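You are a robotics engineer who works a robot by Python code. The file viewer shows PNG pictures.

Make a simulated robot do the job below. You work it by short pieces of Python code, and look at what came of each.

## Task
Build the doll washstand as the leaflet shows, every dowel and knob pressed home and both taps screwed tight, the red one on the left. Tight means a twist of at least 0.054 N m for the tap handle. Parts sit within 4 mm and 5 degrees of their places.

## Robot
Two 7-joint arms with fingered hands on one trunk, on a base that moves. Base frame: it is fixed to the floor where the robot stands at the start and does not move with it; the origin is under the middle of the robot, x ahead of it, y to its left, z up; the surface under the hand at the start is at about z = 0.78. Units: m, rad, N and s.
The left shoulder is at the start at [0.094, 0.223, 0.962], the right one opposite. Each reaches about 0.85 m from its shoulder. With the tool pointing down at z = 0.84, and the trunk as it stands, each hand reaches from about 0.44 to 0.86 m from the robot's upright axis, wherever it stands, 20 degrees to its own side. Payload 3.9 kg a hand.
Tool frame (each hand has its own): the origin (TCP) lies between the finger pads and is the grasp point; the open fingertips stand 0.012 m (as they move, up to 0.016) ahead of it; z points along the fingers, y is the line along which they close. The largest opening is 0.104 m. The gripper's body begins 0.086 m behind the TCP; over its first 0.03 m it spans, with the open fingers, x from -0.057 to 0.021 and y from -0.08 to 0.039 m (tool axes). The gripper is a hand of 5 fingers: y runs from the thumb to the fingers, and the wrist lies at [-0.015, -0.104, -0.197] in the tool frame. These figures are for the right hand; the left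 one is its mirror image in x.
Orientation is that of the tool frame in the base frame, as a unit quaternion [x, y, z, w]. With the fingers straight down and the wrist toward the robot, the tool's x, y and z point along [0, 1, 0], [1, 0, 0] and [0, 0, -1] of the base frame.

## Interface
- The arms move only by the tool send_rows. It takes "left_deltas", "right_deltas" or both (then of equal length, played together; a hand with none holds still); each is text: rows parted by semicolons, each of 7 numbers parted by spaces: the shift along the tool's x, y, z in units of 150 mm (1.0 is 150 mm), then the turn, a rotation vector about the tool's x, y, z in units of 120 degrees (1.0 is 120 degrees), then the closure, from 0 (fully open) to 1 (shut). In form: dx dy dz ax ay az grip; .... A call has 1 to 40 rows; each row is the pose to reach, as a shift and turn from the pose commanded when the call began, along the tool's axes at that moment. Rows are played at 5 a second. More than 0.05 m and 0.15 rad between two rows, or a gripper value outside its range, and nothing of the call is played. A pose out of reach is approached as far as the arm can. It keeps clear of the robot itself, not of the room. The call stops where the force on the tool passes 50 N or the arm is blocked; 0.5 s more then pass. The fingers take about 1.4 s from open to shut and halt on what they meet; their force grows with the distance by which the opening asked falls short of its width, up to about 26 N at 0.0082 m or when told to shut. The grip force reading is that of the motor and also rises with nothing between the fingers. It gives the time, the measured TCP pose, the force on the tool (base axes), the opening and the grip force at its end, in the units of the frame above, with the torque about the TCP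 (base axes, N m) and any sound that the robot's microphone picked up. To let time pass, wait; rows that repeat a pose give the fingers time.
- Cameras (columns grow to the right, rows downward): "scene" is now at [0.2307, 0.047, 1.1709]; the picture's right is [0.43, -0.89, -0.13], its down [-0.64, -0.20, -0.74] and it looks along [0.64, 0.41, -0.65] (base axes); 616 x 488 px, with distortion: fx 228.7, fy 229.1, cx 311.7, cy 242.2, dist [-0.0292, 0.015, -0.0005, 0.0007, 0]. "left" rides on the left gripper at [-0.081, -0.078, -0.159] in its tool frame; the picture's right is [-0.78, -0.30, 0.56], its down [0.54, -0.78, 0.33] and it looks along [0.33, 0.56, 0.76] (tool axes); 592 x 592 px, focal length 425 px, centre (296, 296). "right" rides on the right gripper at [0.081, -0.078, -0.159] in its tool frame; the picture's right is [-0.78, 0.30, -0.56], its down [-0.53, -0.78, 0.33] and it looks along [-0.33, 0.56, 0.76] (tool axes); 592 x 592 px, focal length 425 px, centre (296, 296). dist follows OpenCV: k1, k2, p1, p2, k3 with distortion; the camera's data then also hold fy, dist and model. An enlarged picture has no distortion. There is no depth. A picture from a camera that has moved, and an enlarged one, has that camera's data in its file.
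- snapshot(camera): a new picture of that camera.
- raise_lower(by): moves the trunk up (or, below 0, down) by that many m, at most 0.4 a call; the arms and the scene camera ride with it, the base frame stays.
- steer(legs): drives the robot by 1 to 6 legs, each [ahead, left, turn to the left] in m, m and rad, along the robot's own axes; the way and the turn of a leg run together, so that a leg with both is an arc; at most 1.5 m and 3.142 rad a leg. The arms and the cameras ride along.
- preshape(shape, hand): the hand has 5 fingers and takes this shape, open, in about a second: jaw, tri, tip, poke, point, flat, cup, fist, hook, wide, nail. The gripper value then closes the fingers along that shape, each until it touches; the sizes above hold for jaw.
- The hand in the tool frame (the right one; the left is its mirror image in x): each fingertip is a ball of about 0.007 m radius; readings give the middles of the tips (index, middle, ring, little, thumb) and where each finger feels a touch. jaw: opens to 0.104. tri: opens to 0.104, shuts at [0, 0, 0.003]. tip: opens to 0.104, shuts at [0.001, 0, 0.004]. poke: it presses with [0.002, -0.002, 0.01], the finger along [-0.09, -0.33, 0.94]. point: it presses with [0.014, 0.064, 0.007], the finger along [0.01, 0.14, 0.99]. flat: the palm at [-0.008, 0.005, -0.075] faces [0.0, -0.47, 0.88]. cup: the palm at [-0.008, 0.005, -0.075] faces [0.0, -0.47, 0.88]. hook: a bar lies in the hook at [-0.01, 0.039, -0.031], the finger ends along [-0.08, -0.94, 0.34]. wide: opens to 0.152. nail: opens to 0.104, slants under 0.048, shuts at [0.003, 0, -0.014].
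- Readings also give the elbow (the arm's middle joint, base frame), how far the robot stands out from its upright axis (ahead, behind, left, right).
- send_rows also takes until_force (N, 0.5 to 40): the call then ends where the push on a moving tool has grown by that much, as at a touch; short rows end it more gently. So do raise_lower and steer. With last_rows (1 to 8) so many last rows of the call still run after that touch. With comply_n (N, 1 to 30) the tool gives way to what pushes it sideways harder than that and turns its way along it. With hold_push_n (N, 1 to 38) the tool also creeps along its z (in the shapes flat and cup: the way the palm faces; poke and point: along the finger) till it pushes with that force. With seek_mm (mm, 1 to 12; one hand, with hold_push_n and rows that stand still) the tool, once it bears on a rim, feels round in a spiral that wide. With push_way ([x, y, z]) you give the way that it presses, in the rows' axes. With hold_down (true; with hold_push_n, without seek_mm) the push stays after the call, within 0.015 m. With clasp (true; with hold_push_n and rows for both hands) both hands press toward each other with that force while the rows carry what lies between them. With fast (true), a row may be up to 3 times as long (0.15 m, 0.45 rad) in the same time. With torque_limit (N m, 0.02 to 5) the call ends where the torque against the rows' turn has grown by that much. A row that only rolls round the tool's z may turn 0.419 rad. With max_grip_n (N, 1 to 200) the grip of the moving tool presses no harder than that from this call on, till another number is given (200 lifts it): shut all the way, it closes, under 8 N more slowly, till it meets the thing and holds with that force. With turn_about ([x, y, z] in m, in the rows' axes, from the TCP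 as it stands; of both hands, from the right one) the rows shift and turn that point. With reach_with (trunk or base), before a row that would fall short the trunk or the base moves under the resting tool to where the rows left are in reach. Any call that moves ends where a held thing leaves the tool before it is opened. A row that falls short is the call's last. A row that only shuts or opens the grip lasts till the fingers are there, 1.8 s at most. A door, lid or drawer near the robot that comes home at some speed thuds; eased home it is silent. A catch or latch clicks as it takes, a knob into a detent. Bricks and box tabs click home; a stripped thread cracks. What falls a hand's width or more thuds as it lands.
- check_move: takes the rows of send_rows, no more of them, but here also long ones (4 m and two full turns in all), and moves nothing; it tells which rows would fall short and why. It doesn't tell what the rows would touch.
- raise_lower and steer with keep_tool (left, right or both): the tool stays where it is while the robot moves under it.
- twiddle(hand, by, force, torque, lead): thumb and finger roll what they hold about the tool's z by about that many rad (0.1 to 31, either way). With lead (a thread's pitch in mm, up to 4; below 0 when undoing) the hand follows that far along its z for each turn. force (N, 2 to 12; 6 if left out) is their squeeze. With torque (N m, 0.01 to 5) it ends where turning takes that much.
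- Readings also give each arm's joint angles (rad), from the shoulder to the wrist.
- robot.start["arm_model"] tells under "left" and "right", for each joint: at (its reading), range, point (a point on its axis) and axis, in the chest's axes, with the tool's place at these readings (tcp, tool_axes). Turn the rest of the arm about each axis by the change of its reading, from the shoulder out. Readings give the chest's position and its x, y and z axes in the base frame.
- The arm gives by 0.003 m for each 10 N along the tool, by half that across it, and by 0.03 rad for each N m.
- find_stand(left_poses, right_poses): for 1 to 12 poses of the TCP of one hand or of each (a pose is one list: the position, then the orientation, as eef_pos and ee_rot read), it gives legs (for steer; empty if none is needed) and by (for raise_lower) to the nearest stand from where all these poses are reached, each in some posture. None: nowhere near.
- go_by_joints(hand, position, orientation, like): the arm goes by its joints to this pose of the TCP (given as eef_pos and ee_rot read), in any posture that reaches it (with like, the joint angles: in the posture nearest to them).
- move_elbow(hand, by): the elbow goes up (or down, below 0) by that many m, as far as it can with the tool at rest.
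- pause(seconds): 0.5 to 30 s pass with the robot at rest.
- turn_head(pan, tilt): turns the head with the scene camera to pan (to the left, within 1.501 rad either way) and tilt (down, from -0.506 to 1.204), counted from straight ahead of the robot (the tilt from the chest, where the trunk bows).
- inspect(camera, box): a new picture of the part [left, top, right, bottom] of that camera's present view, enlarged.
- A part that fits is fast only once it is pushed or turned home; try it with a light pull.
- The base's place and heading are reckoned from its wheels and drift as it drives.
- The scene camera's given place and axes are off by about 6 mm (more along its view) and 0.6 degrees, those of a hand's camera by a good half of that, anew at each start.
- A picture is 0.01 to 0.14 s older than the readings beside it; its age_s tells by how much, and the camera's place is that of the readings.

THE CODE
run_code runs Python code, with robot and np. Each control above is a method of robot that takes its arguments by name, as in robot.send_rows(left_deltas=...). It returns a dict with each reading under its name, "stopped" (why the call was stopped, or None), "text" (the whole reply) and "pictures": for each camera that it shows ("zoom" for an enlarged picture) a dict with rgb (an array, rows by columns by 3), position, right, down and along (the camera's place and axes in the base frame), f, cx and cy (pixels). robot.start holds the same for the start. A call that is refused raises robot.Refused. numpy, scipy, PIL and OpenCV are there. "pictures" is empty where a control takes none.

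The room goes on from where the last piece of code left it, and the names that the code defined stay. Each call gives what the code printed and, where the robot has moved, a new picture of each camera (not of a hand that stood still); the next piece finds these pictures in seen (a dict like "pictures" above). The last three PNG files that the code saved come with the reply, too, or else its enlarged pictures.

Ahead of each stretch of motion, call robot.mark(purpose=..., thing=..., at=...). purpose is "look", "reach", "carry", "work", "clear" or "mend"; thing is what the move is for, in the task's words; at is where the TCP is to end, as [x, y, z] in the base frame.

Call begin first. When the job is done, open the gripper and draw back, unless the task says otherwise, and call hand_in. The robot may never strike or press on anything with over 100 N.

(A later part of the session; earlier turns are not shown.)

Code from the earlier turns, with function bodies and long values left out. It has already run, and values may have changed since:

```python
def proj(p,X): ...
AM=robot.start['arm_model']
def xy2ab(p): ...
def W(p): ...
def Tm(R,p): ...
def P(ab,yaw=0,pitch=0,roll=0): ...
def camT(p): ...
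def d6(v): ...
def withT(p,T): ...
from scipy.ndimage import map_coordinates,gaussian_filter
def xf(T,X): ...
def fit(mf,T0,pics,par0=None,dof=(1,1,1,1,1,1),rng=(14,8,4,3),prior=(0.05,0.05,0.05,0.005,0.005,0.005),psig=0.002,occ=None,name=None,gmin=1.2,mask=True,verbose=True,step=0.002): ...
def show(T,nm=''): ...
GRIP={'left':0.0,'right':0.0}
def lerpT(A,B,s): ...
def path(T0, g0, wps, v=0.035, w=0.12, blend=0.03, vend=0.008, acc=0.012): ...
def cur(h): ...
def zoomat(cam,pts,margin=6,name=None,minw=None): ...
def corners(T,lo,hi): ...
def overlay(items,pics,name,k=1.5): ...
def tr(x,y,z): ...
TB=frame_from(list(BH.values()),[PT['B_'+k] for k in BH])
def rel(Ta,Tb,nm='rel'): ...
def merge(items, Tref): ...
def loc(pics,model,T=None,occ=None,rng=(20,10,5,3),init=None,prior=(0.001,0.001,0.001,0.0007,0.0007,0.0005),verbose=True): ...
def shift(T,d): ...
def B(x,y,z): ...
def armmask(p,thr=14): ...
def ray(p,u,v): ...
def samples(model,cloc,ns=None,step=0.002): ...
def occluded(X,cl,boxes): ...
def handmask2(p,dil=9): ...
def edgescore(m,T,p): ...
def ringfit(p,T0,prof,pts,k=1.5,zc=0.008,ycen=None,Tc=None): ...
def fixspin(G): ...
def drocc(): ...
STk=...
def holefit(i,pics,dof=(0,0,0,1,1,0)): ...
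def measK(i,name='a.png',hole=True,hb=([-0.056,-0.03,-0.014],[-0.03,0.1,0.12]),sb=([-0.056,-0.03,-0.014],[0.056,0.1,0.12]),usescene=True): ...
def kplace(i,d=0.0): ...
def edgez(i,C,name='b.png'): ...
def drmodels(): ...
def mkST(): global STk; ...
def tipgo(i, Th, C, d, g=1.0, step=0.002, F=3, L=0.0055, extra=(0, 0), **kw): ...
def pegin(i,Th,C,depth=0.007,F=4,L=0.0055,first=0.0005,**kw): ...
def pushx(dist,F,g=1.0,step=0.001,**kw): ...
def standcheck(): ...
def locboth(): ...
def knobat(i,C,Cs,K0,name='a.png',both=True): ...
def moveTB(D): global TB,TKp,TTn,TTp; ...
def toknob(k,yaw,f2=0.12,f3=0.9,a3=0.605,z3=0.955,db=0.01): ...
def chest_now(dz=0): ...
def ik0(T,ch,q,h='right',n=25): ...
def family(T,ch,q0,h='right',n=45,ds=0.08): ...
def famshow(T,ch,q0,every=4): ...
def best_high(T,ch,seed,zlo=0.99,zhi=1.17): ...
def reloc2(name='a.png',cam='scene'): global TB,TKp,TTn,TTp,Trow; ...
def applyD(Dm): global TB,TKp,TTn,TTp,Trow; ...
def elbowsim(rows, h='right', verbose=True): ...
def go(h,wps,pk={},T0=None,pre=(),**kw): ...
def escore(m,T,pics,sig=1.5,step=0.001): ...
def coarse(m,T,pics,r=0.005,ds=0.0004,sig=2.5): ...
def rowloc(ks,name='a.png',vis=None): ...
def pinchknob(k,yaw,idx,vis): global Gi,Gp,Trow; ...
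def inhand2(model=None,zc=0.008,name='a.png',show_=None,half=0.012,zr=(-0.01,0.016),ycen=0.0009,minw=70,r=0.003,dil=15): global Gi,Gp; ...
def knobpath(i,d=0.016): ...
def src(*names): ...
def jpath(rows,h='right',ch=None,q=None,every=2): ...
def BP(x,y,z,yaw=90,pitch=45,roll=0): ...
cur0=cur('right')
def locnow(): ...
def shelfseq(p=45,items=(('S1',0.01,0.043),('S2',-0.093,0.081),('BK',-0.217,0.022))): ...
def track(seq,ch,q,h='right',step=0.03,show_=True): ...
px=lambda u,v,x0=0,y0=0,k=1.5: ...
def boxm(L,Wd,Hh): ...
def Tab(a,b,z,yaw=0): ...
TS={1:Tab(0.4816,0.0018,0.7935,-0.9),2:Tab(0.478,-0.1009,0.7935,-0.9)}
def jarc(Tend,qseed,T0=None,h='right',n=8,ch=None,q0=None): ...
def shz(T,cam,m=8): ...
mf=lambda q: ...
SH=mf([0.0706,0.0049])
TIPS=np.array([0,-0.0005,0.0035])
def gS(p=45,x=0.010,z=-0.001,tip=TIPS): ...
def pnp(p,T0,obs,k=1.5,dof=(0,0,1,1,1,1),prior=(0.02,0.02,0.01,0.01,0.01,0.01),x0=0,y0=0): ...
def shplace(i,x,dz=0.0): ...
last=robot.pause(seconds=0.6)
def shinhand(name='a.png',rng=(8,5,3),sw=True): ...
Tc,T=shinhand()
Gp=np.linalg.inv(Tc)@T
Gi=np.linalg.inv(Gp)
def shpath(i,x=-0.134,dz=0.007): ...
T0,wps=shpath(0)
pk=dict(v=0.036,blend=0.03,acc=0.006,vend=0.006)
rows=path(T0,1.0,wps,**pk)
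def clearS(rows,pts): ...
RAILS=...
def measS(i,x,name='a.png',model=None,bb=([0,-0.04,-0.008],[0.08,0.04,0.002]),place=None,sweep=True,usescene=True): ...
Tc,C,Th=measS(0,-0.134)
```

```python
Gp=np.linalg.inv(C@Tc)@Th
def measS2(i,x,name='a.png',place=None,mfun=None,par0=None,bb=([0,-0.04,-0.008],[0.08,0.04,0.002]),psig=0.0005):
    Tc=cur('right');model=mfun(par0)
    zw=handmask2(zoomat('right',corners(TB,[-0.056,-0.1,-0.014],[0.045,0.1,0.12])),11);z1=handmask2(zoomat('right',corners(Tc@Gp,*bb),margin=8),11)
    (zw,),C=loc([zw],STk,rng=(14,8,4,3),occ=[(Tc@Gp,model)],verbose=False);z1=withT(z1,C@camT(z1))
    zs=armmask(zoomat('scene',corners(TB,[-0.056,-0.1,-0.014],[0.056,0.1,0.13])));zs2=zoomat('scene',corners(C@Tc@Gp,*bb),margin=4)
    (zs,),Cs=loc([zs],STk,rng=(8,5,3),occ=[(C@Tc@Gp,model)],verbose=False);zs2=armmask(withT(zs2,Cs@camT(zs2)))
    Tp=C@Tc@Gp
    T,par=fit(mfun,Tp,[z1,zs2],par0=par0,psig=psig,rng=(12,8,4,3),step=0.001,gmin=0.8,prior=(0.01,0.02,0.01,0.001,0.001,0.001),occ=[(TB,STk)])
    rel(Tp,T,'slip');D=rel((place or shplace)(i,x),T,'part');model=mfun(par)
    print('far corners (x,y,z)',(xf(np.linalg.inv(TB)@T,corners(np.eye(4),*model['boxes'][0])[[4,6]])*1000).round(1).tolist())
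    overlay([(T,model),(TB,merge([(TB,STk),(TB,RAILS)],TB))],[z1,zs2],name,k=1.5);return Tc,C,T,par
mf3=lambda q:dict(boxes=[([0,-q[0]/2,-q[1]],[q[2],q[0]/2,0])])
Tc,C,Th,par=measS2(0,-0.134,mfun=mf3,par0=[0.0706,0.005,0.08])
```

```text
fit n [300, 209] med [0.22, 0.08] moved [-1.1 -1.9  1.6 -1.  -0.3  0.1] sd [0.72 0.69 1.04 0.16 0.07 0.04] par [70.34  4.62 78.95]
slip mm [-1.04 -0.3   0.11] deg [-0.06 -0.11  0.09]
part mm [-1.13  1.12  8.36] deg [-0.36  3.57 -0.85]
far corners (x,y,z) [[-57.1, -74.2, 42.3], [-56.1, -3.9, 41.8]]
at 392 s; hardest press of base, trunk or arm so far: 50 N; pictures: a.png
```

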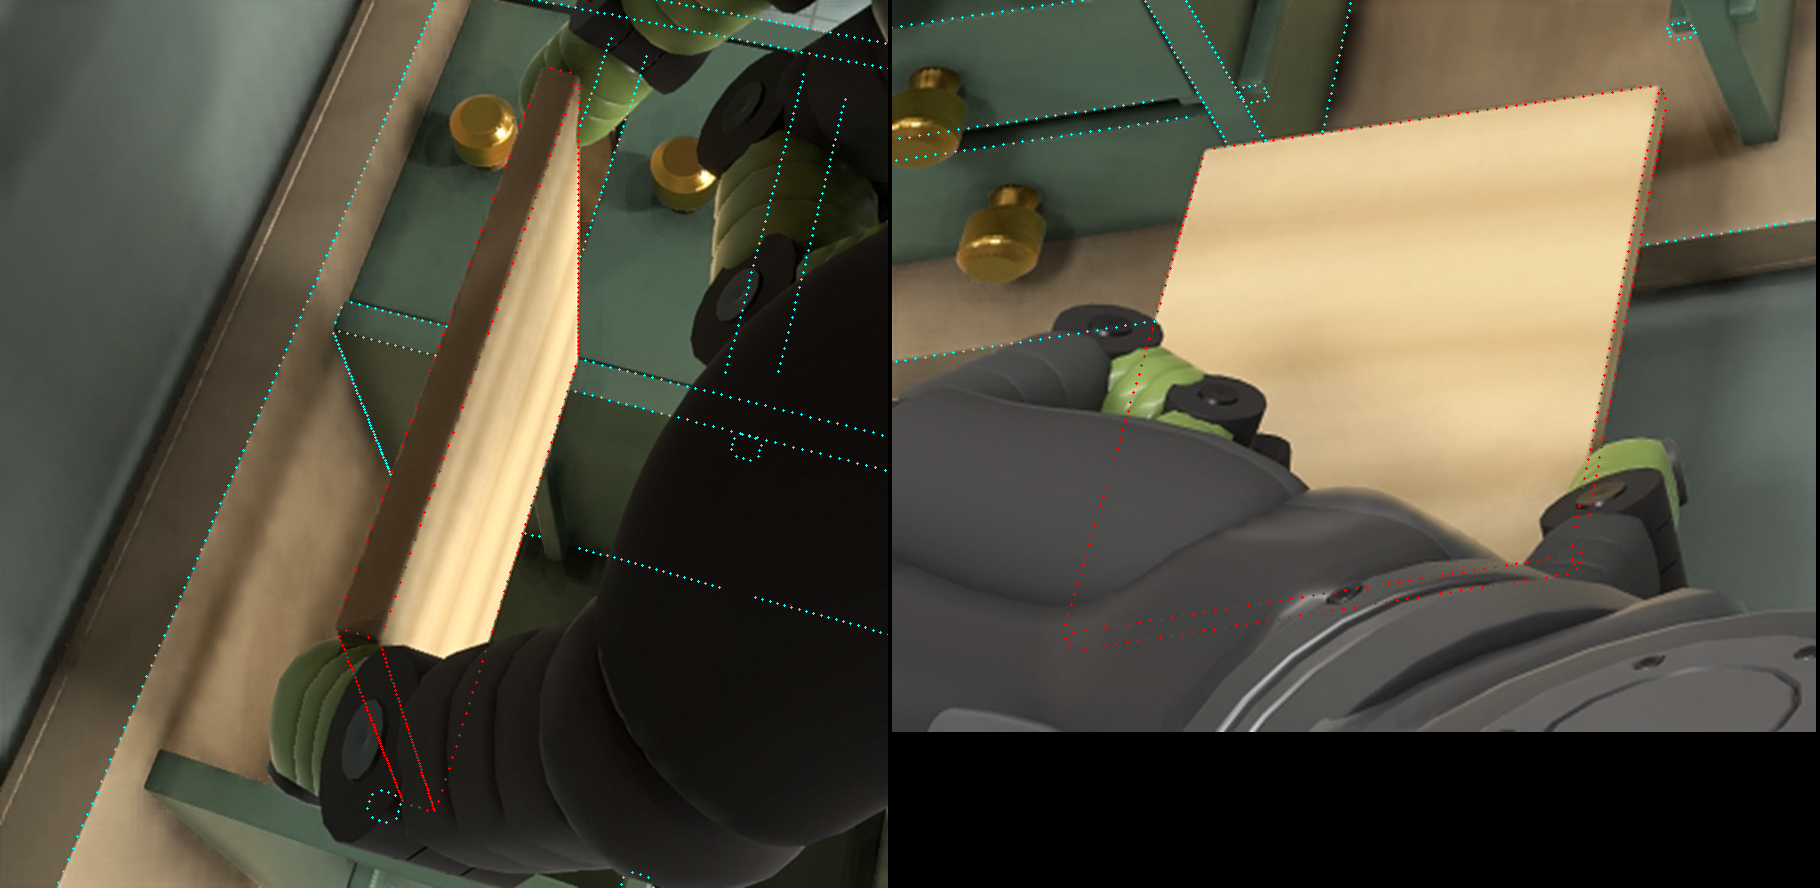

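```python
SP=[0.0703,0.0047,0.0792];SH=mf3(SP)
Gp=np.linalg.inv(C@Tc)@Th;Gi=np.linalg.inv(Gp)
r=go('right',[(shplace(0,-0.122,0.0055)@Gi,1.0,0.005)],T0=C@Tc,pk=dict(vend=0.003),until_force=2)
Tc,C,Th,par=measS2(0,-0.122,mfun=mf3,par0=SP,psig=0.0001)
```

```text
elbow z 0.98 0.98 0.98 | least margin 0.43 j2
t 393.3 stopped: None base [-0.1288, 0.2671, 0.305]
right pos [0.2383, 0.57, 0.8439] ab [0.3719 0.4933 0.8439] q [-0.099, 0.891, 0.051, 0.44] F [0.0, 0.5, 0.4] M [-0.02, -0.03, 0.0] open 0.0639 gf 8.5 j [0.796, 0.035, -1.491, 1.564, -0.126, -0.934, -0.021]
  > right_touch: [[-0.0002, 0.0342, 0.0037], -, -, -, [0.0012, -0.0369, 0.0029]]
  > right joints allow a turn about the tool's z of: [0.873, -1.571]
  > hardest press of base, trunk or arm so far: 50 N
  > stops so far: 1
   rows 3 err mm [-2.9 -0.6 -0.2] mrad [-2. -0.  1.]
elbow [0.198 0.089 0.983]
fit n [288, 221] med [0.29, 0.1] moved [ 2.2  6.3 -2.2 -0.4 -0.2 -0.1] sd [0.77 0.6  1.01 0.11 0.06 0.03] par [70.34  4.7  79.18]
slip mm [-0.38 -0.17 -0.07] deg [ 0.13  0.36 -0.12]
part mm [-1.07  0.09  5.2 ] deg [ 0.03  0.52 -0.17]
far corners (x,y,z) [[-44.0, -74.3, 43.0], [-43.8, -4.0, 43.0]]
at 393 s; hardest press of base, trunk or arm so far: 50 N; pictures: scene, right, a.png
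```

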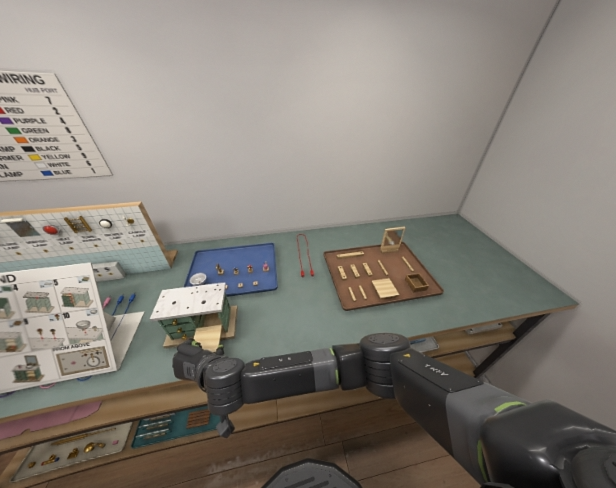

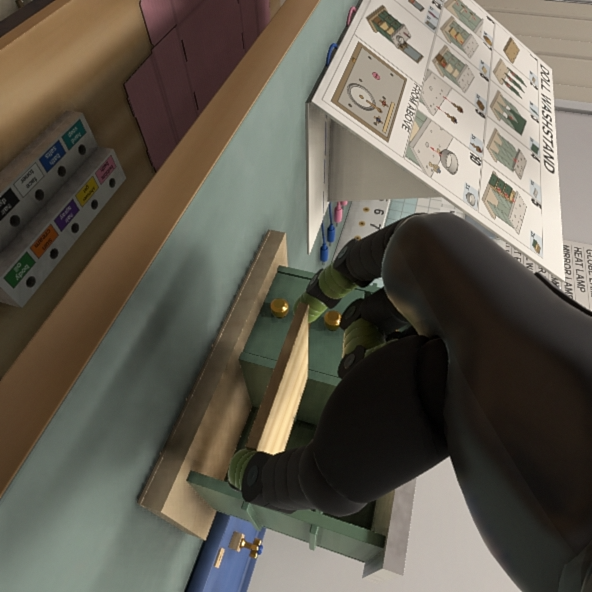

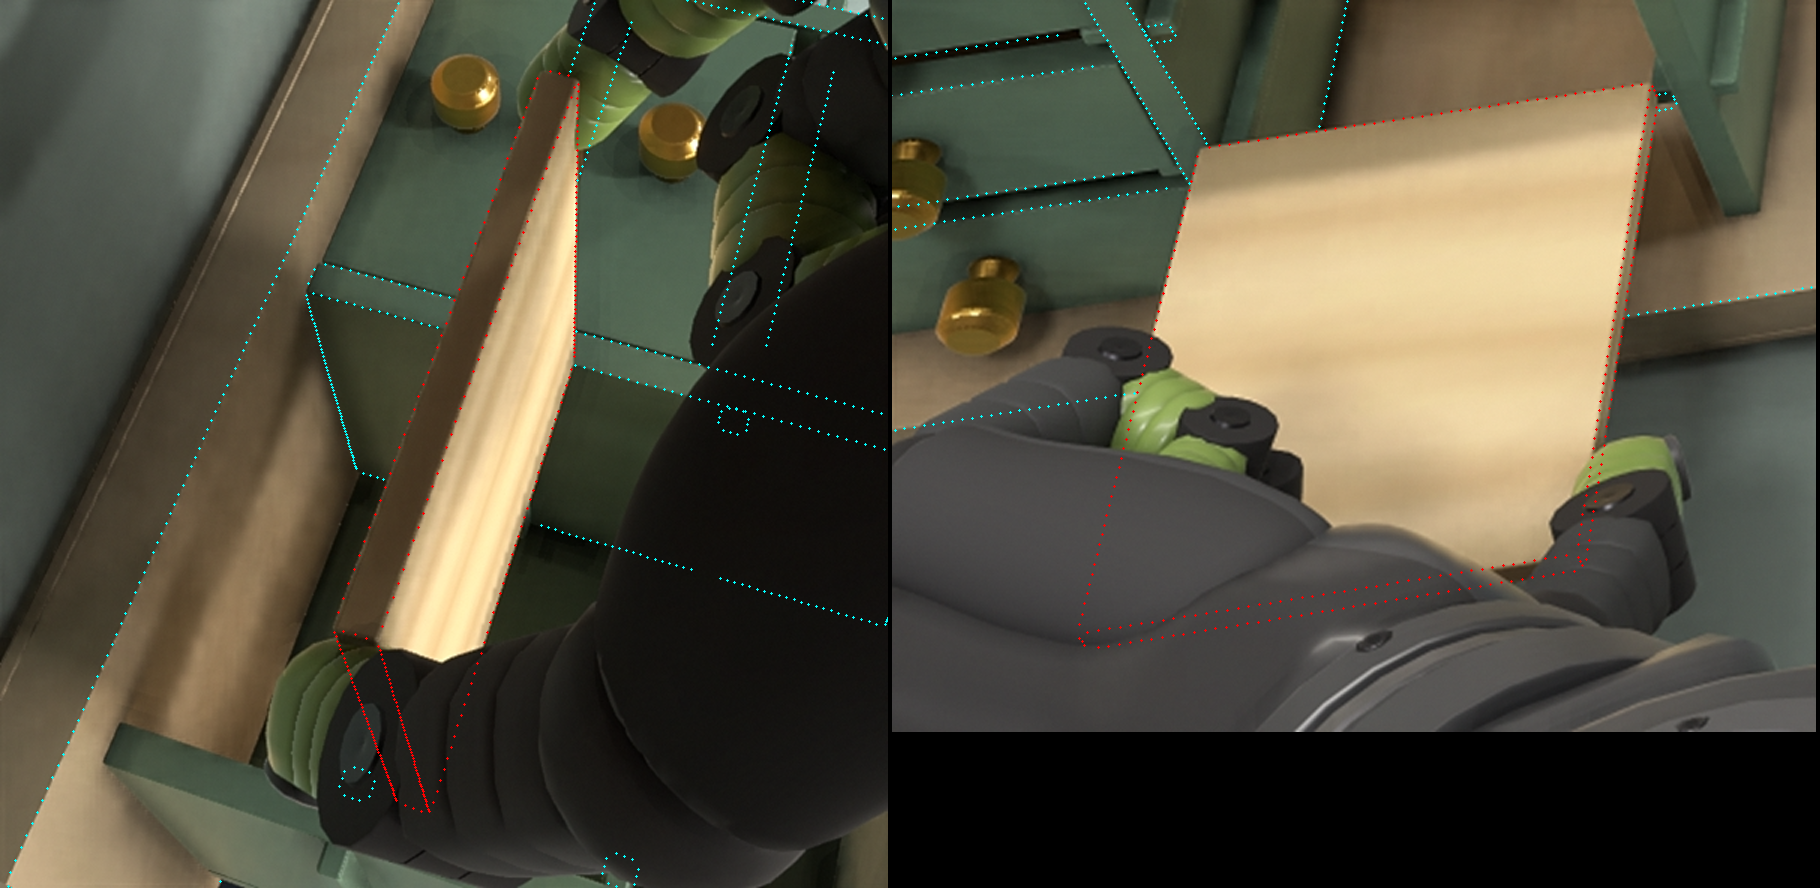

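```python
Gp=np.linalg.inv(C@Tc)@Th;Gi=np.linalg.inv(Gp)
def keepR(T,T0,pt=np.array([0.04,0,0])):
    # same place for the part's middle, with the hand's present orientation
    p_=xf(Gp,pt[None])[0];return Tm(T0[:3,:3],xf(T,p_[None])[0]-T0[:3,:3]@p_)
T0=C@Tc
wps=[(keepR(shplace(0,-0.112,0.004)@Gi,T0),1.0,0.003),(keepR(shplace(0,-0.075,0.002)@Gi,T0),1.0,0.005),(keepR(shplace(0,-0.063,0.0003)@Gi,T0),1.0,0.004)]
r=go('right',wps,T0=T0,pk=dict(vend=0.002,blend=0.003),until_force=2)
Tc,C,Th,par=measS2(0,-0.063,mfun=mf3,par0=SP,psig=0.0001)
```

```text
elbow z 0.98 0.98 0.99 0.99 0.99 1.00 1.00 1.00 1.00 | least margin 0.42 j2
t 396.9 stopped: None base [-0.1288, 0.2671, 0.305]
right pos [0.2994, 0.5829, 0.8394] ab [0.4343 0.4907 0.8394] q [-0.099, 0.891, 0.051, 0.44] F [0.1, -1.1, -0.5] M [-0.03, 0.0, 0.06] open 0.0647 gf 8.8 j [0.878, 0.019, -1.47, 1.379, -0.031, -0.77, -0.047]
  > right_touch: [[0.0002, 0.0341, 0.0044], -, -, -, [0.0001, -0.0365, 0.0028]]
  > right joints allow a turn about the tool's z of: [0.698, -1.396]
  > hardest press of base, trunk or arm so far: 50 N
  > stops so far: 1
   rows 15 err mm [-0.1 -1.2 -1.7] mrad [-4. -1.  2.]
elbow [0.2166 0.0942 1.0037]
fit n [258, 3] med [0.15, 1.02] moved [ 2.6 -7.8  4.1  0.1  0.1  0.6] sd [0.95 0.72 3.64 0.54 0.18 0.1 ] par [70.3   4.74 79.2 ]
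slip mm [0.14 0.05 0.64] deg [ 0.15 -0.45  0.23]
part mm [ 1.81 -0.58  0.2 ] deg [0.19 0.02 0.06]
far corners (x,y,z) [[18.0, -74.6, 38.5], [18.0, -4.3, 38.7]]
at 397 s; hardest press of base, trunk or arm so far: 50 N; pictures: scene, right, a.png
```

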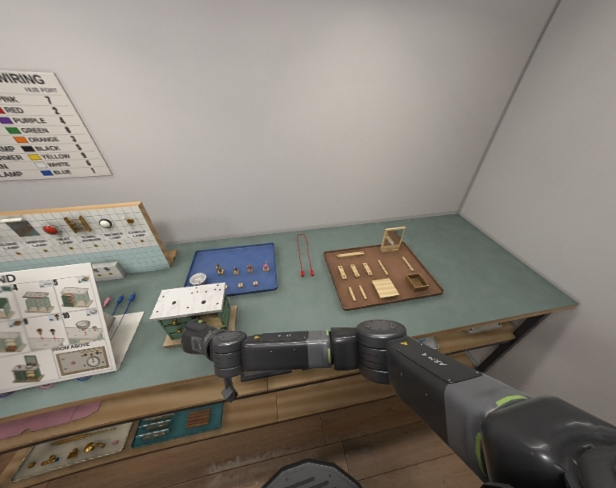

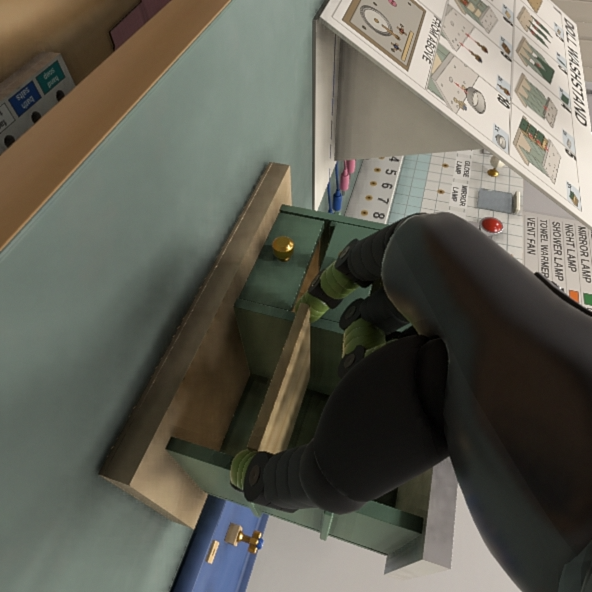

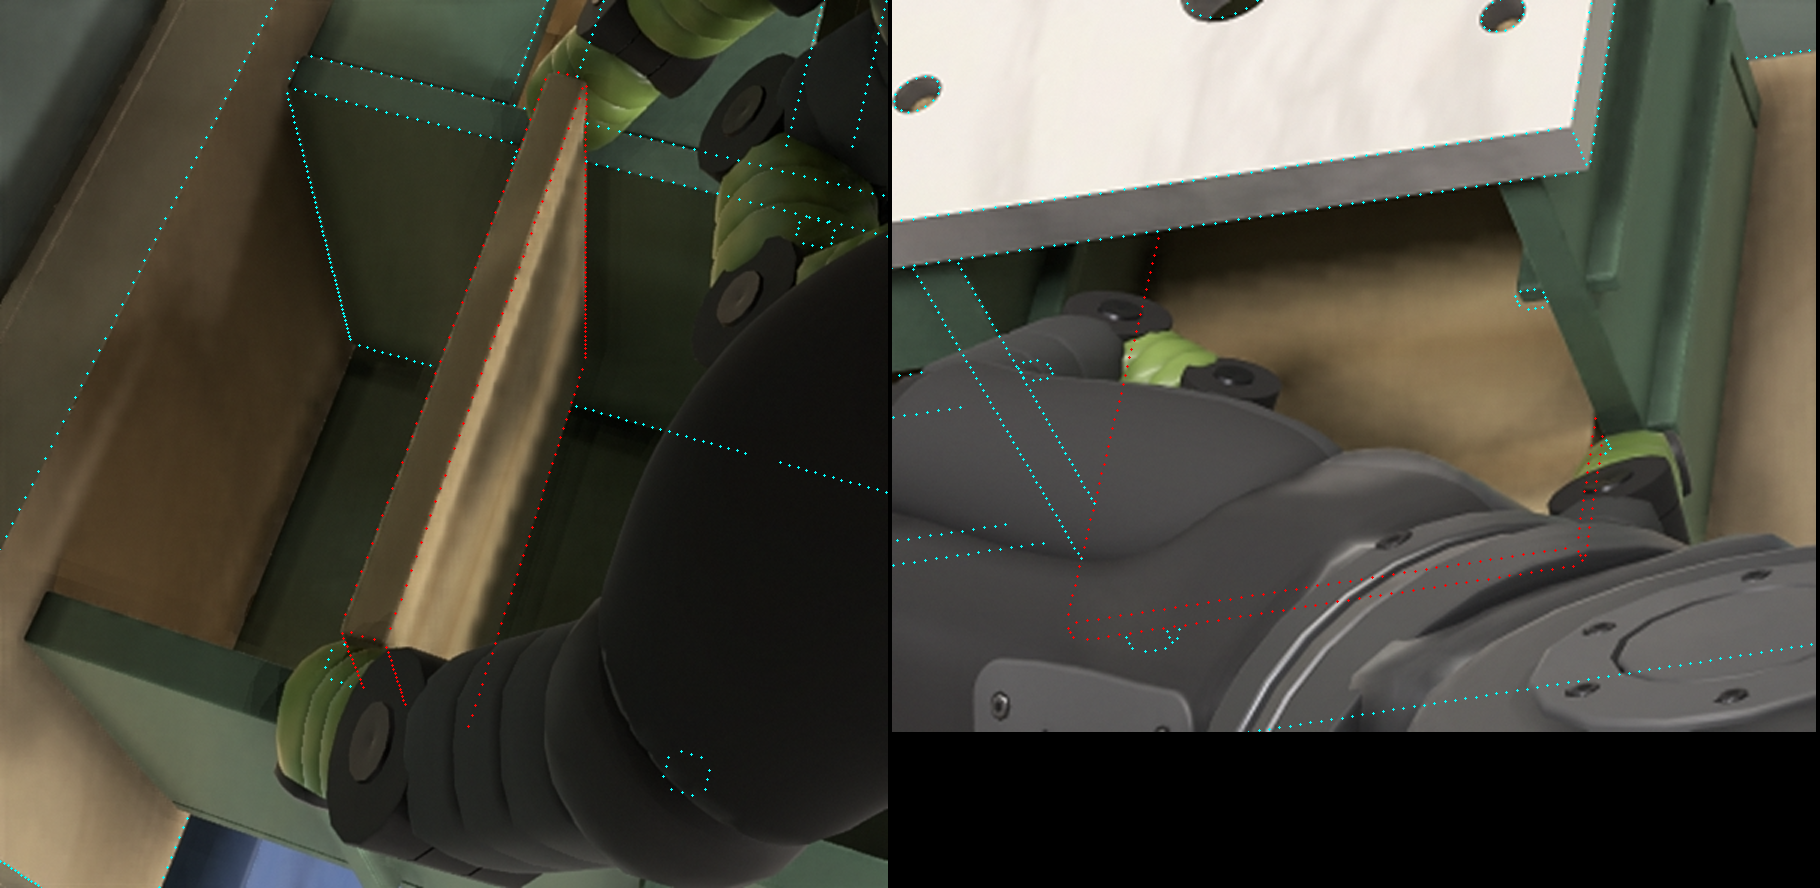

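```python
def ballpose(x,y,z,R,tip=TIPS): return Tm(R,B(x,y,z)-R@tip)
T0=C@Tc;R0_=T0[:3,:3];zs_=0.0383+0.0024
robot.mark(purpose='work',thing='first shelf',at=list(map(float,ballpose(-0.047,-0.039,zs_,R0_)[:3,3])))
wps=[(ballpose(-0.073,-0.039,zs_,R0_),0.24,0.008),(ballpose(-0.076,-0.039,zs_,R0_),0.62,0.008)]
r=go('right',wps,T0=T0,pre=[(T0,0.25)],pk=dict(blend=0.002,vend=0.004));print(r['right_fingertips'])
Tsh=Th
def measS3(Tsh,name='a.png',model=None,bb=([0,-0.04,-0.008],[0.08,0.04,0.002]),dof=(0,0,1,1,1,0),rng=(12,8,4,3),ref=None,prior=(1,1,0.01,0.003,0.001,1)):
    model=model or SH
    zw=handmask2(zoomat('right',corners(TB,[-0.056,-0.1,-0.014],[0.045,0.1,0.12])),11);z1=handmask2(zoomat('right',corners(Tsh,*bb),margin=8),11)
    (zw,),C=loc([zw],STk,rng=(14,8,4,3),occ=[(Tsh,model)],verbose=False);z1=withT(z1,C@camT(z1))
    zs=armmask(zoomat('scene',corners(TB,[-0.056,-0.1,-0.014],[0.056,0.1,0.13])));zs2=zoomat('scene',corners(Tsh,*bb),margin=4)
    (zs,),Cs=loc([zs],STk,rng=(8,5,3),occ=[(Tsh,model)],verbose=False);zs2=armmask(withT(zs2,Cs@camT(zs2)))
    T,_=fit(model,Tsh,[z1,zs2],dof=dof,rng=rng,step=0.001,gmin=0.8,prior=prior,occ=[(TB,STk)]);rel(TB,T,'in TB')
    overlay([(T,model),(TB,STk)],[z1,zs2],name,k=1.5);return C,T
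C,Tsh=measS3(shplace(0,-0.0612));print('balls',(xf(np.linalg.inv(TB)@C@cur('right'),np.array(r['right_fingertips'])[[0,4]])*1000).round(1))
```

```text
elbow z 1.00 1.00 0.99 0.99 0.99 | least margin 0.42 j2
t 399.6 stopped: None base [-0.1288, 0.2671, 0.305]
right pos [0.2726, 0.5772, 0.8395] ab [0.4069 0.4918 0.8395] q [-0.099, 0.891, 0.051, 0.44] F [0.4, -0.7, 0.3] M [0.02, 0.03, 0.02] open 0.0444 gf 3.2 j [0.84, 0.031, -1.475, 1.464, -0.073, -0.841, -0.035]
  > right joints allow a turn about the tool's z of: [0.873, -1.571]
  > hardest press of base, trunk or arm so far: 50 N
  > stops so far: 1
   rows 7 err mm [-2.3 -0.   1.3] mrad [-5.  0.  2.]
elbow [0.2097 0.0871 0.992 ]
[[-0.0002, 0.0269, 0.004], [-0.0089, -0.004, -0.0471], [-0.0245, -0.0066, -0.055], [-0.0364, -0.0081, -0.0623], [-0.0003, -0.031, 0.0033]]
fit n [173, 162] med [1.32, 0.23] moved [ 0.   0.   3.9 -0.3 -0.8  0. ] sd [0.   0.   1.81 0.04 0.05 0.  ] par []
in TB mm [-61.54 -39.76  43.2 ] deg [0.   0.   0.22]
balls [[-76.1 -11.4  42. ]
 [-76.5 -69.3  42.4]]
at 400 s; hardest press of base, trunk or arm so far: 50 N; pictures: scene, right, a.png
```

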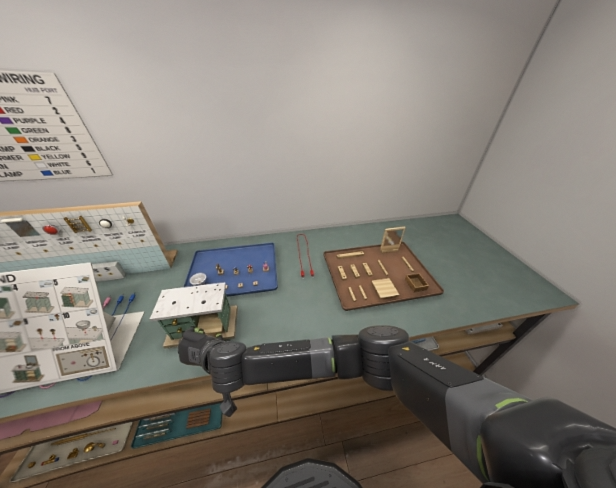

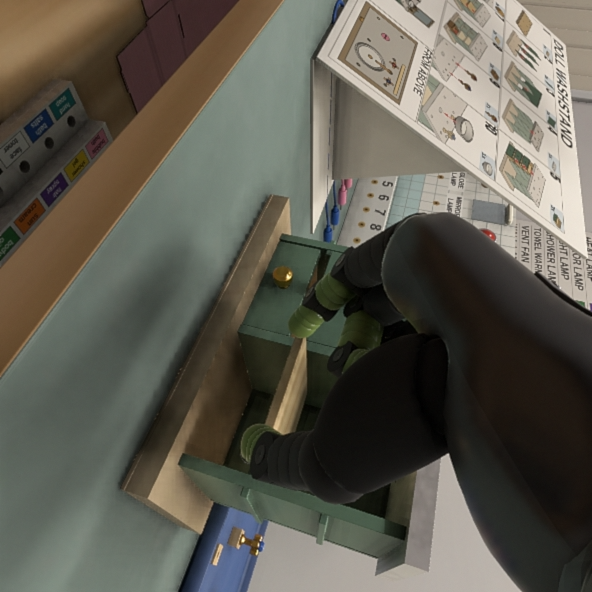

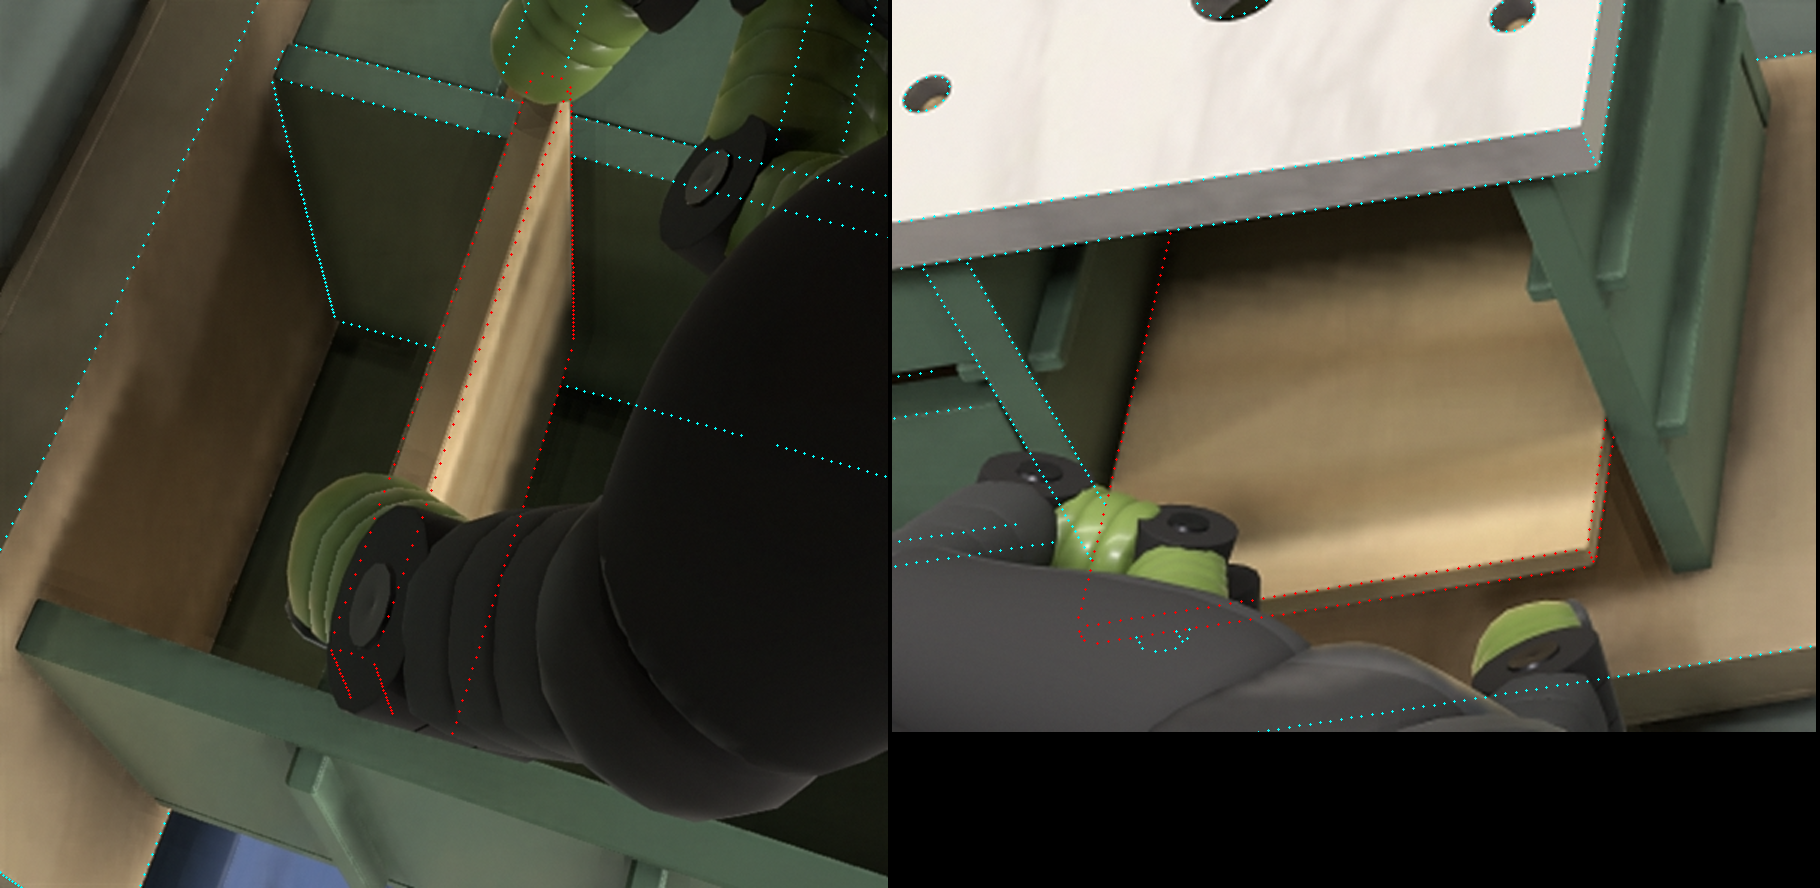

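```python
T0=C@cur('right');R0_=T0[:3,:3]
wps=[(ballpose(-0.068,-0.039,zs_,R0_),0.68,0.005),(ballpose(-0.0478,-0.039,zs_,R0_),0.68,0.004)]
r=go('right',wps,T0=T0,pk=dict(blend=0.002,vend=0.002),until_force=2)
C,Tsh=measS3(shplace(0,-0.0405),rng=(16,8,4,3));print('balls',(xf(np.linalg.inv(TB)@C@cur('right'),np.array(r['right_fingertips'])[[0,4]])*1000).round(1))
```

```text
elbow z 0.99 1.00 1.00 1.00 1.00 | least margin 0.42 j2
t 401.6 stopped: stopped in row 7 (right hand): the held thing left the tool; the commanded pose is now the measured one base [-0.1288, 0.2671, 0.305]
right pos [0.2974, 0.5813, 0.8386] ab [0.432  0.4897 0.8386] q [-0.099, 0.891, 0.051, 0.44] F [0.3, 0.0, -1.0] M [0.0, -0.01, 0.02] open 0.0354 gf 0.0 j [0.867, 0.024, -1.461, 1.388, -0.037, -0.773, -0.054]
  > right joints allow a turn about the tool's z of: [0.698, -1.396]
  > hardest press of base, trunk or arm so far: 50 N
  > stops so far: 1
  > stopped in row 7 (right hand): the held thing left the tool; the commanded pose is now the measured one
   rows 7 err mm [-5.7 -0.5 -0.5] mrad [-5. -1.  1.]
elbow [0.216  0.0908 0.9981]
fit n [161, 61] med [0.32, 0.75] moved [ 0.   0.  11.  -0.5 -1.1  0. ] sd [0.   0.   3.19 0.09 0.08 0.  ] par []
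in TB mm [-41.03 -40.12  43.2 ] deg [0.   0.   0.63]
balls [[-51.9 -15.   39.7]
 [-51.6 -63.4  40. ]]
at 402 s; hardest press of base, trunk or arm so far: 50 N; pictures: scene, right, a.png
```

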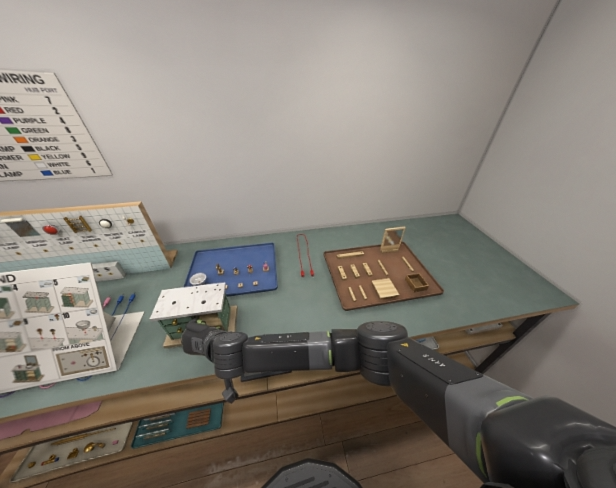

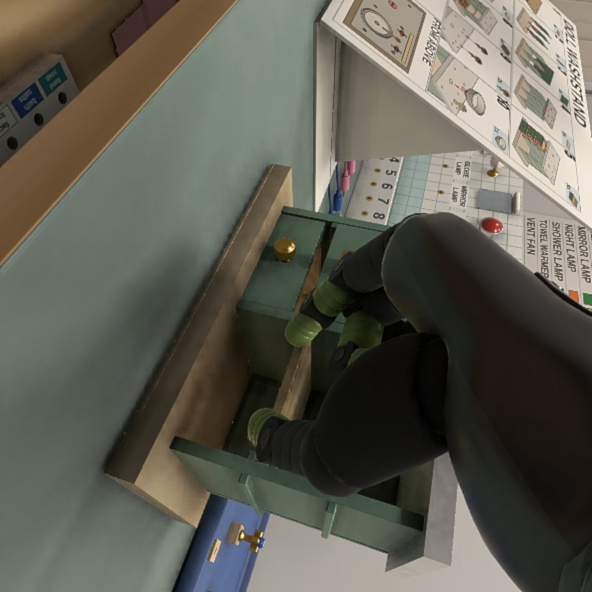

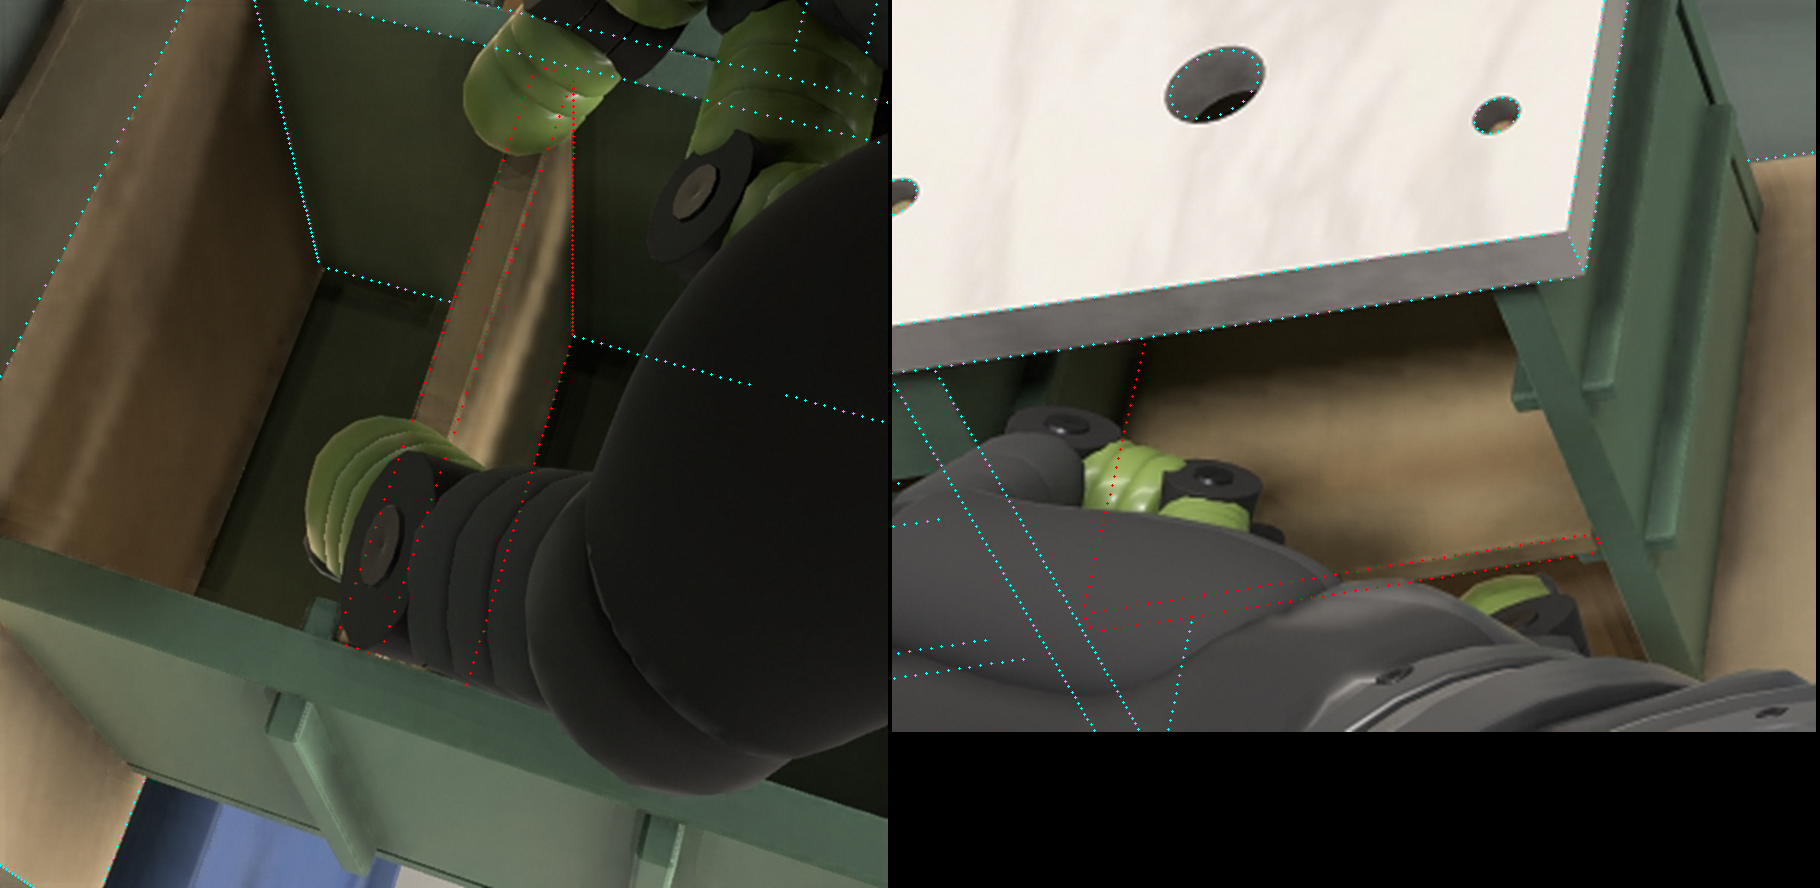

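```python
TSH={0:Tsh}
T0=cur('right');Tg=TS[2]@gS();show(Tg);Th_=shift(Tg,[-0.006,0,0.022])
def backpath(Th_,g1,z0=None):
    T0=cur('right');a0=xy2ab(T0[:3,3]);R=lambda s:lerpT(T0,Th_,s)[:3,:3];g0=GRIP['right'];G=lambda s:g0+(g1-g0)*s
    w=[(Tm(R(0.1),W([0.395,a0[1]-0.03,max(a0[2],0.845)])),G(0.0),0.025),(Tm(R(0.3),W([0.40,0.37,0.855])),G(0.2)),(Tm(R(0.6),W([0.465,0.22,0.855])),G(0.5)),(Tm(R(0.9),W([0.49,0.08,0.845])),G(0.8))]
    return T0,w+[(Th_,g1,0.035)]
T0,wps=backpath(Th_,0.15);pk=dict(v=0.042,blend=0.025)
rows=path(T0,GRIP['right'],wps,**pk);print(len(rows));jpath(rows)
print(clearS(rows,np.array([[0,0.05,0.004],[0,0.03,0.004],[0,-0.03,0.004]])))
```

```text
ab [ 0.4849 -0.0974  0.7953] rpy [180.   45.  179.1]
19
0 tcp [0.422 0.482 0.84 ] q [ 0.86  0.05 -1.46  1.45 -0.03 -0.8  -0.05] m 0.45 j2 elbow [0.214 0.084 0.997]
2 tcp [0.397 0.447 0.846] q [ 0.83  0.17 -1.47  1.64 -0.04 -0.88 -0.05] m 0.57 j2 elbow [0.209 0.045 0.992]
4 tcp [0.402 0.373 0.854] q [ 0.85  0.39 -1.46  1.82  0.04 -0.84 -0.07] m 0.69 j4 elbow [ 0.205 -0.027  1.007]
6 tcp [0.431 0.299 0.855] q [ 0.91  0.6  -1.46  1.86  0.17 -0.68 -0.11] m 0.66 j4 elbow [ 0.197 -0.089  1.038]
8 tcp [0.462 0.225 0.855] q [ 1.    0.78 -1.51  1.82  0.33 -0.47 -0.19] m 0.70 j4 elbow [ 0.186 -0.136  1.077]
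10 tcp [0.478 0.146 0.85 ] q [ 1.13  0.93 -1.67  1.75  0.52 -0.24 -0.3 ] m 0.76 j4 elbow [ 0.17  -0.173  1.118]
12 tcp [0.489 0.071 0.843] q [ 1.4   1.01 -2.04  1.65  0.72  0.03 -0.38] m 0.53 j3 elbow [ 0.167 -0.189  1.168]
14 tcp [0.485 0.005 0.833] q [ 1.55  1.04 -2.31  1.55  0.7   0.25 -0.31] m 0.26 j3 elbow [ 0.16  -0.198  1.193]
16 tcp [ 0.481 -0.061  0.823] q [ 1.6   1.07 -2.46  1.4   0.63  0.45 -0.23] m 0.11 j3 elbow [ 0.152 -0.203  1.199]
18 tcp [ 0.479 -0.097  0.817] q [ 1.58  1.07 -2.5   1.3   0.6   0.57 -0.19] m 0.07 j3 elbow [ 0.15  -0.205  1.197]
[ 23.  40.  47.  46.  46.  65.  96. 132. 169. 207. 247. 286. 321. 354. 388. 421. 453. 477. 490.]
at 402 s; hardest press of base, trunk or arm so far: 50 N; pictures: none, as the robot has not moved
```

```python
def evalrows(rows,h='right'):
    ch=chest_now();q=np.array(last[h+'_joint angles']);rg=np.array(AM[h]['range']);mm=9;ez=9;dq=0
    for T,g in rows:
        qn,p,J=ik0(T,ch,q,h);dq=max(dq,np.abs(qn-q).max());q=qn;mm=min(mm,np.minimum(q-rg[:,0],rg[:,1]-q).min());ez=min(ez,p[3][2])
    return mm,ez,dq,q
def backpath(Th_,g1,pm=55,zm=0.85,ym=90):
    T0=cur0;a0=xy2ab(T0[:3,3]);R=lambda s:lerpT(T0,Th_,s)[:3,:3];g0=GRIP['right'];G=lambda s:g0+(g1-g0)*s
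    w=[(Tm(R(0.0),W([0.395,a0[1]-0.03,max(a0[2],0.845)])),G(0.0),0.025),(P([0.41,0.36,zm+0.005],90,(pm+53)/2),G(0.2)),(P([0.475,0.22,zm],ym,pm),G(0.5)),(P([0.49,0.08,zm-0.008],ym,pm),G(0.8))]
    return T0,w+[(Th_,g1,0.035)]
cur0=cur('right')
for pm in(45,52,58,64):
    for zm in(0.84,0.86):
        T0,wps=backpath(Th_,0.15,pm,zm);rows=path(T0,GRIP['right'],wps,**pk);m_,ez,dq,q=evalrows(rows);print(pm,zm,len(rows),'m %.2f ez %.2f dq %.2f'%(m_,ez,dq),q.round(2))
```

```text
45 0.84 19 m 0.06 ez 0.99 dq 0.17 [ 1.59  1.07 -2.5   1.3   0.61  0.57 -0.19]
45 0.86 19 m -0.08 ez 0.99 dq 0.24 [ 1.65  1.02 -2.65  1.3   0.76  0.61 -0.28]
52 0.84 19 m 0.44 ez 0.99 dq 0.12 [ 1.37  1.16 -2.13  1.3   0.22  0.51  0.06]
52 0.86 19 m 0.31 ez 0.99 dq 0.14 [ 1.45  1.14 -2.25  1.3   0.34  0.52 -0.02]
58 0.84 19 m 0.45 ez 0.99 dq 0.12 [ 1.14  1.19 -1.79  1.3  -0.09  0.51  0.27]
58 0.86 19 m 0.45 ez 0.99 dq 0.12 [ 1.22  1.19 -1.91  1.3   0.01  0.5   0.2 ]
64 0.84 19 m 0.45 ez 0.99 dq 0.12 [ 0.89  1.2  -1.42  1.3  -0.39  0.53  0.46]
64 0.86 19 m 0.45 ez 0.99 dq 0.12 [ 0.97  1.2  -1.53  1.3  -0.3   0.52  0.41]
at 402 s; hardest press of base, trunk or arm so far: 50 N; pictures: none, as the robot has not moved
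```

```python
robot.mark(purpose='reach',thing='second shelf',at=list(map(float,Tg[:3,3])))
T0,wps=backpath(Th_,0.15,57,0.85);r=go('right',wps,T0=T0,pk=pk)
def coarse3(m,T,pics,r=0.005,ds=0.001,rz_=0.004,sig=2.5):
    g=np.arange(-r,r+1e-9,ds);gz=np.arange(-rz_,rz_+1e-9,ds)
    from scipy.ndimage import gaussian_gradient_magnitude as ggm
    best=None
    pre=[]
    for p in pics:
        Gm=np.sqrt(sum(ggm(p['rgb'][...,c].astype(np.float32),sig)**2 for c in range(3)));Gm=np.minimum(Gm,8)
        if 'mask' in p: Gm[p['mask']]=0
        cl=xf(np.linalg.inv(T),np.array(p['position'])[None])[0];X,_,_=samples(m,cl,step=0.002);X=X[~occluded(X,cl,m.get('boxes',[])+m.get('occ',[]))];pre.append((p,Gm,X))
    def sc(d):
        s=0
        for p,Gm,X in pre:
            uv=proj(p,xf(T,X+d));s+=map_coordinates(Gm,[uv[:,1],uv[:,0]],order=1,cval=0).sum()
        return s
    best=max((sc(np.array([x,y,z])),x,y,z) for x in g for y in g for z in gz);print('coarse',np.round(np.array(best[1:])*1000,1));return T@tr(*best[1:])
def locS(T,model=None,name='a.png',bb=([0,-0.04,-0.008],[0.08,0.04,0.002]),r=0.005):
    model=model or SH;z1=handmask2(zoomat('right',corners(T,*bb),margin=8),11);T=coarse3(model,T,[z1],r=r)
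    T,_=fit(model,T,[z1],dof=(0,0,1,1,1,1),rng=(6,4,3),step=0.001,gmin=0.8,prior=(1,1,0.01,0.002,0.002,0.002));show(T,'part');overlay([(T,model)],[z1],name,k=1.3)
    print('balls in its frame',(xf(np.linalg.inv(T)@cur('right'),np.array(last['right_fingertips'])[[0,4]])*1000).round(1).tolist());return T
TS[2]=locS(TS[2])
```

```text
elbow z 1.00 0.99 1.00 1.03 1.05 1.08 1.10 1.14 1.15 1.16 1.16 | least margin 0.45 j2
t 406.0 stopped: None base [-0.1288, 0.2671, 0.305]
right pos [0.487, 0.022, 0.8182] ab [ 0.4773 -0.0992  0.8182] q [-0.107, 0.918, 0.045, 0.379] F [-0.1, -0.5, 0.2] M [0.0, -0.02, 0.0] open 0.0873 gf 0.1 j [1.206, 1.194, -1.883, 1.307, -0.003, 0.503, 0.204]
  > right joints allow a turn about the tool's z of: [6.283, -3.316]
  > hardest press of base, trunk or arm so far: 50 N
  > stops so far: 1
   rows 19 err mm [-1.8 -1.6  1.3] mrad [-3.  2.  1.]
elbow [ 0.1103 -0.2252  1.1595]
coarse [0. 0. 4.]
fit n [412] med [0.32] moved [ 0.   0.   6.9 -2.4 -0.9  1.3] sd [0.   0.   1.26 0.14 0.06 0.05] par []
part ab [ 0.4749 -0.0986  0.7992] rpy [ 0.   0.  -0.5]
balls in its frame [[4.7, 50.8, 17.4], [3.5, -52.6, 18.0]]
at 406 s; hardest press of base, trunk or arm so far: 50 N; pictures: scene, right, a.png
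```

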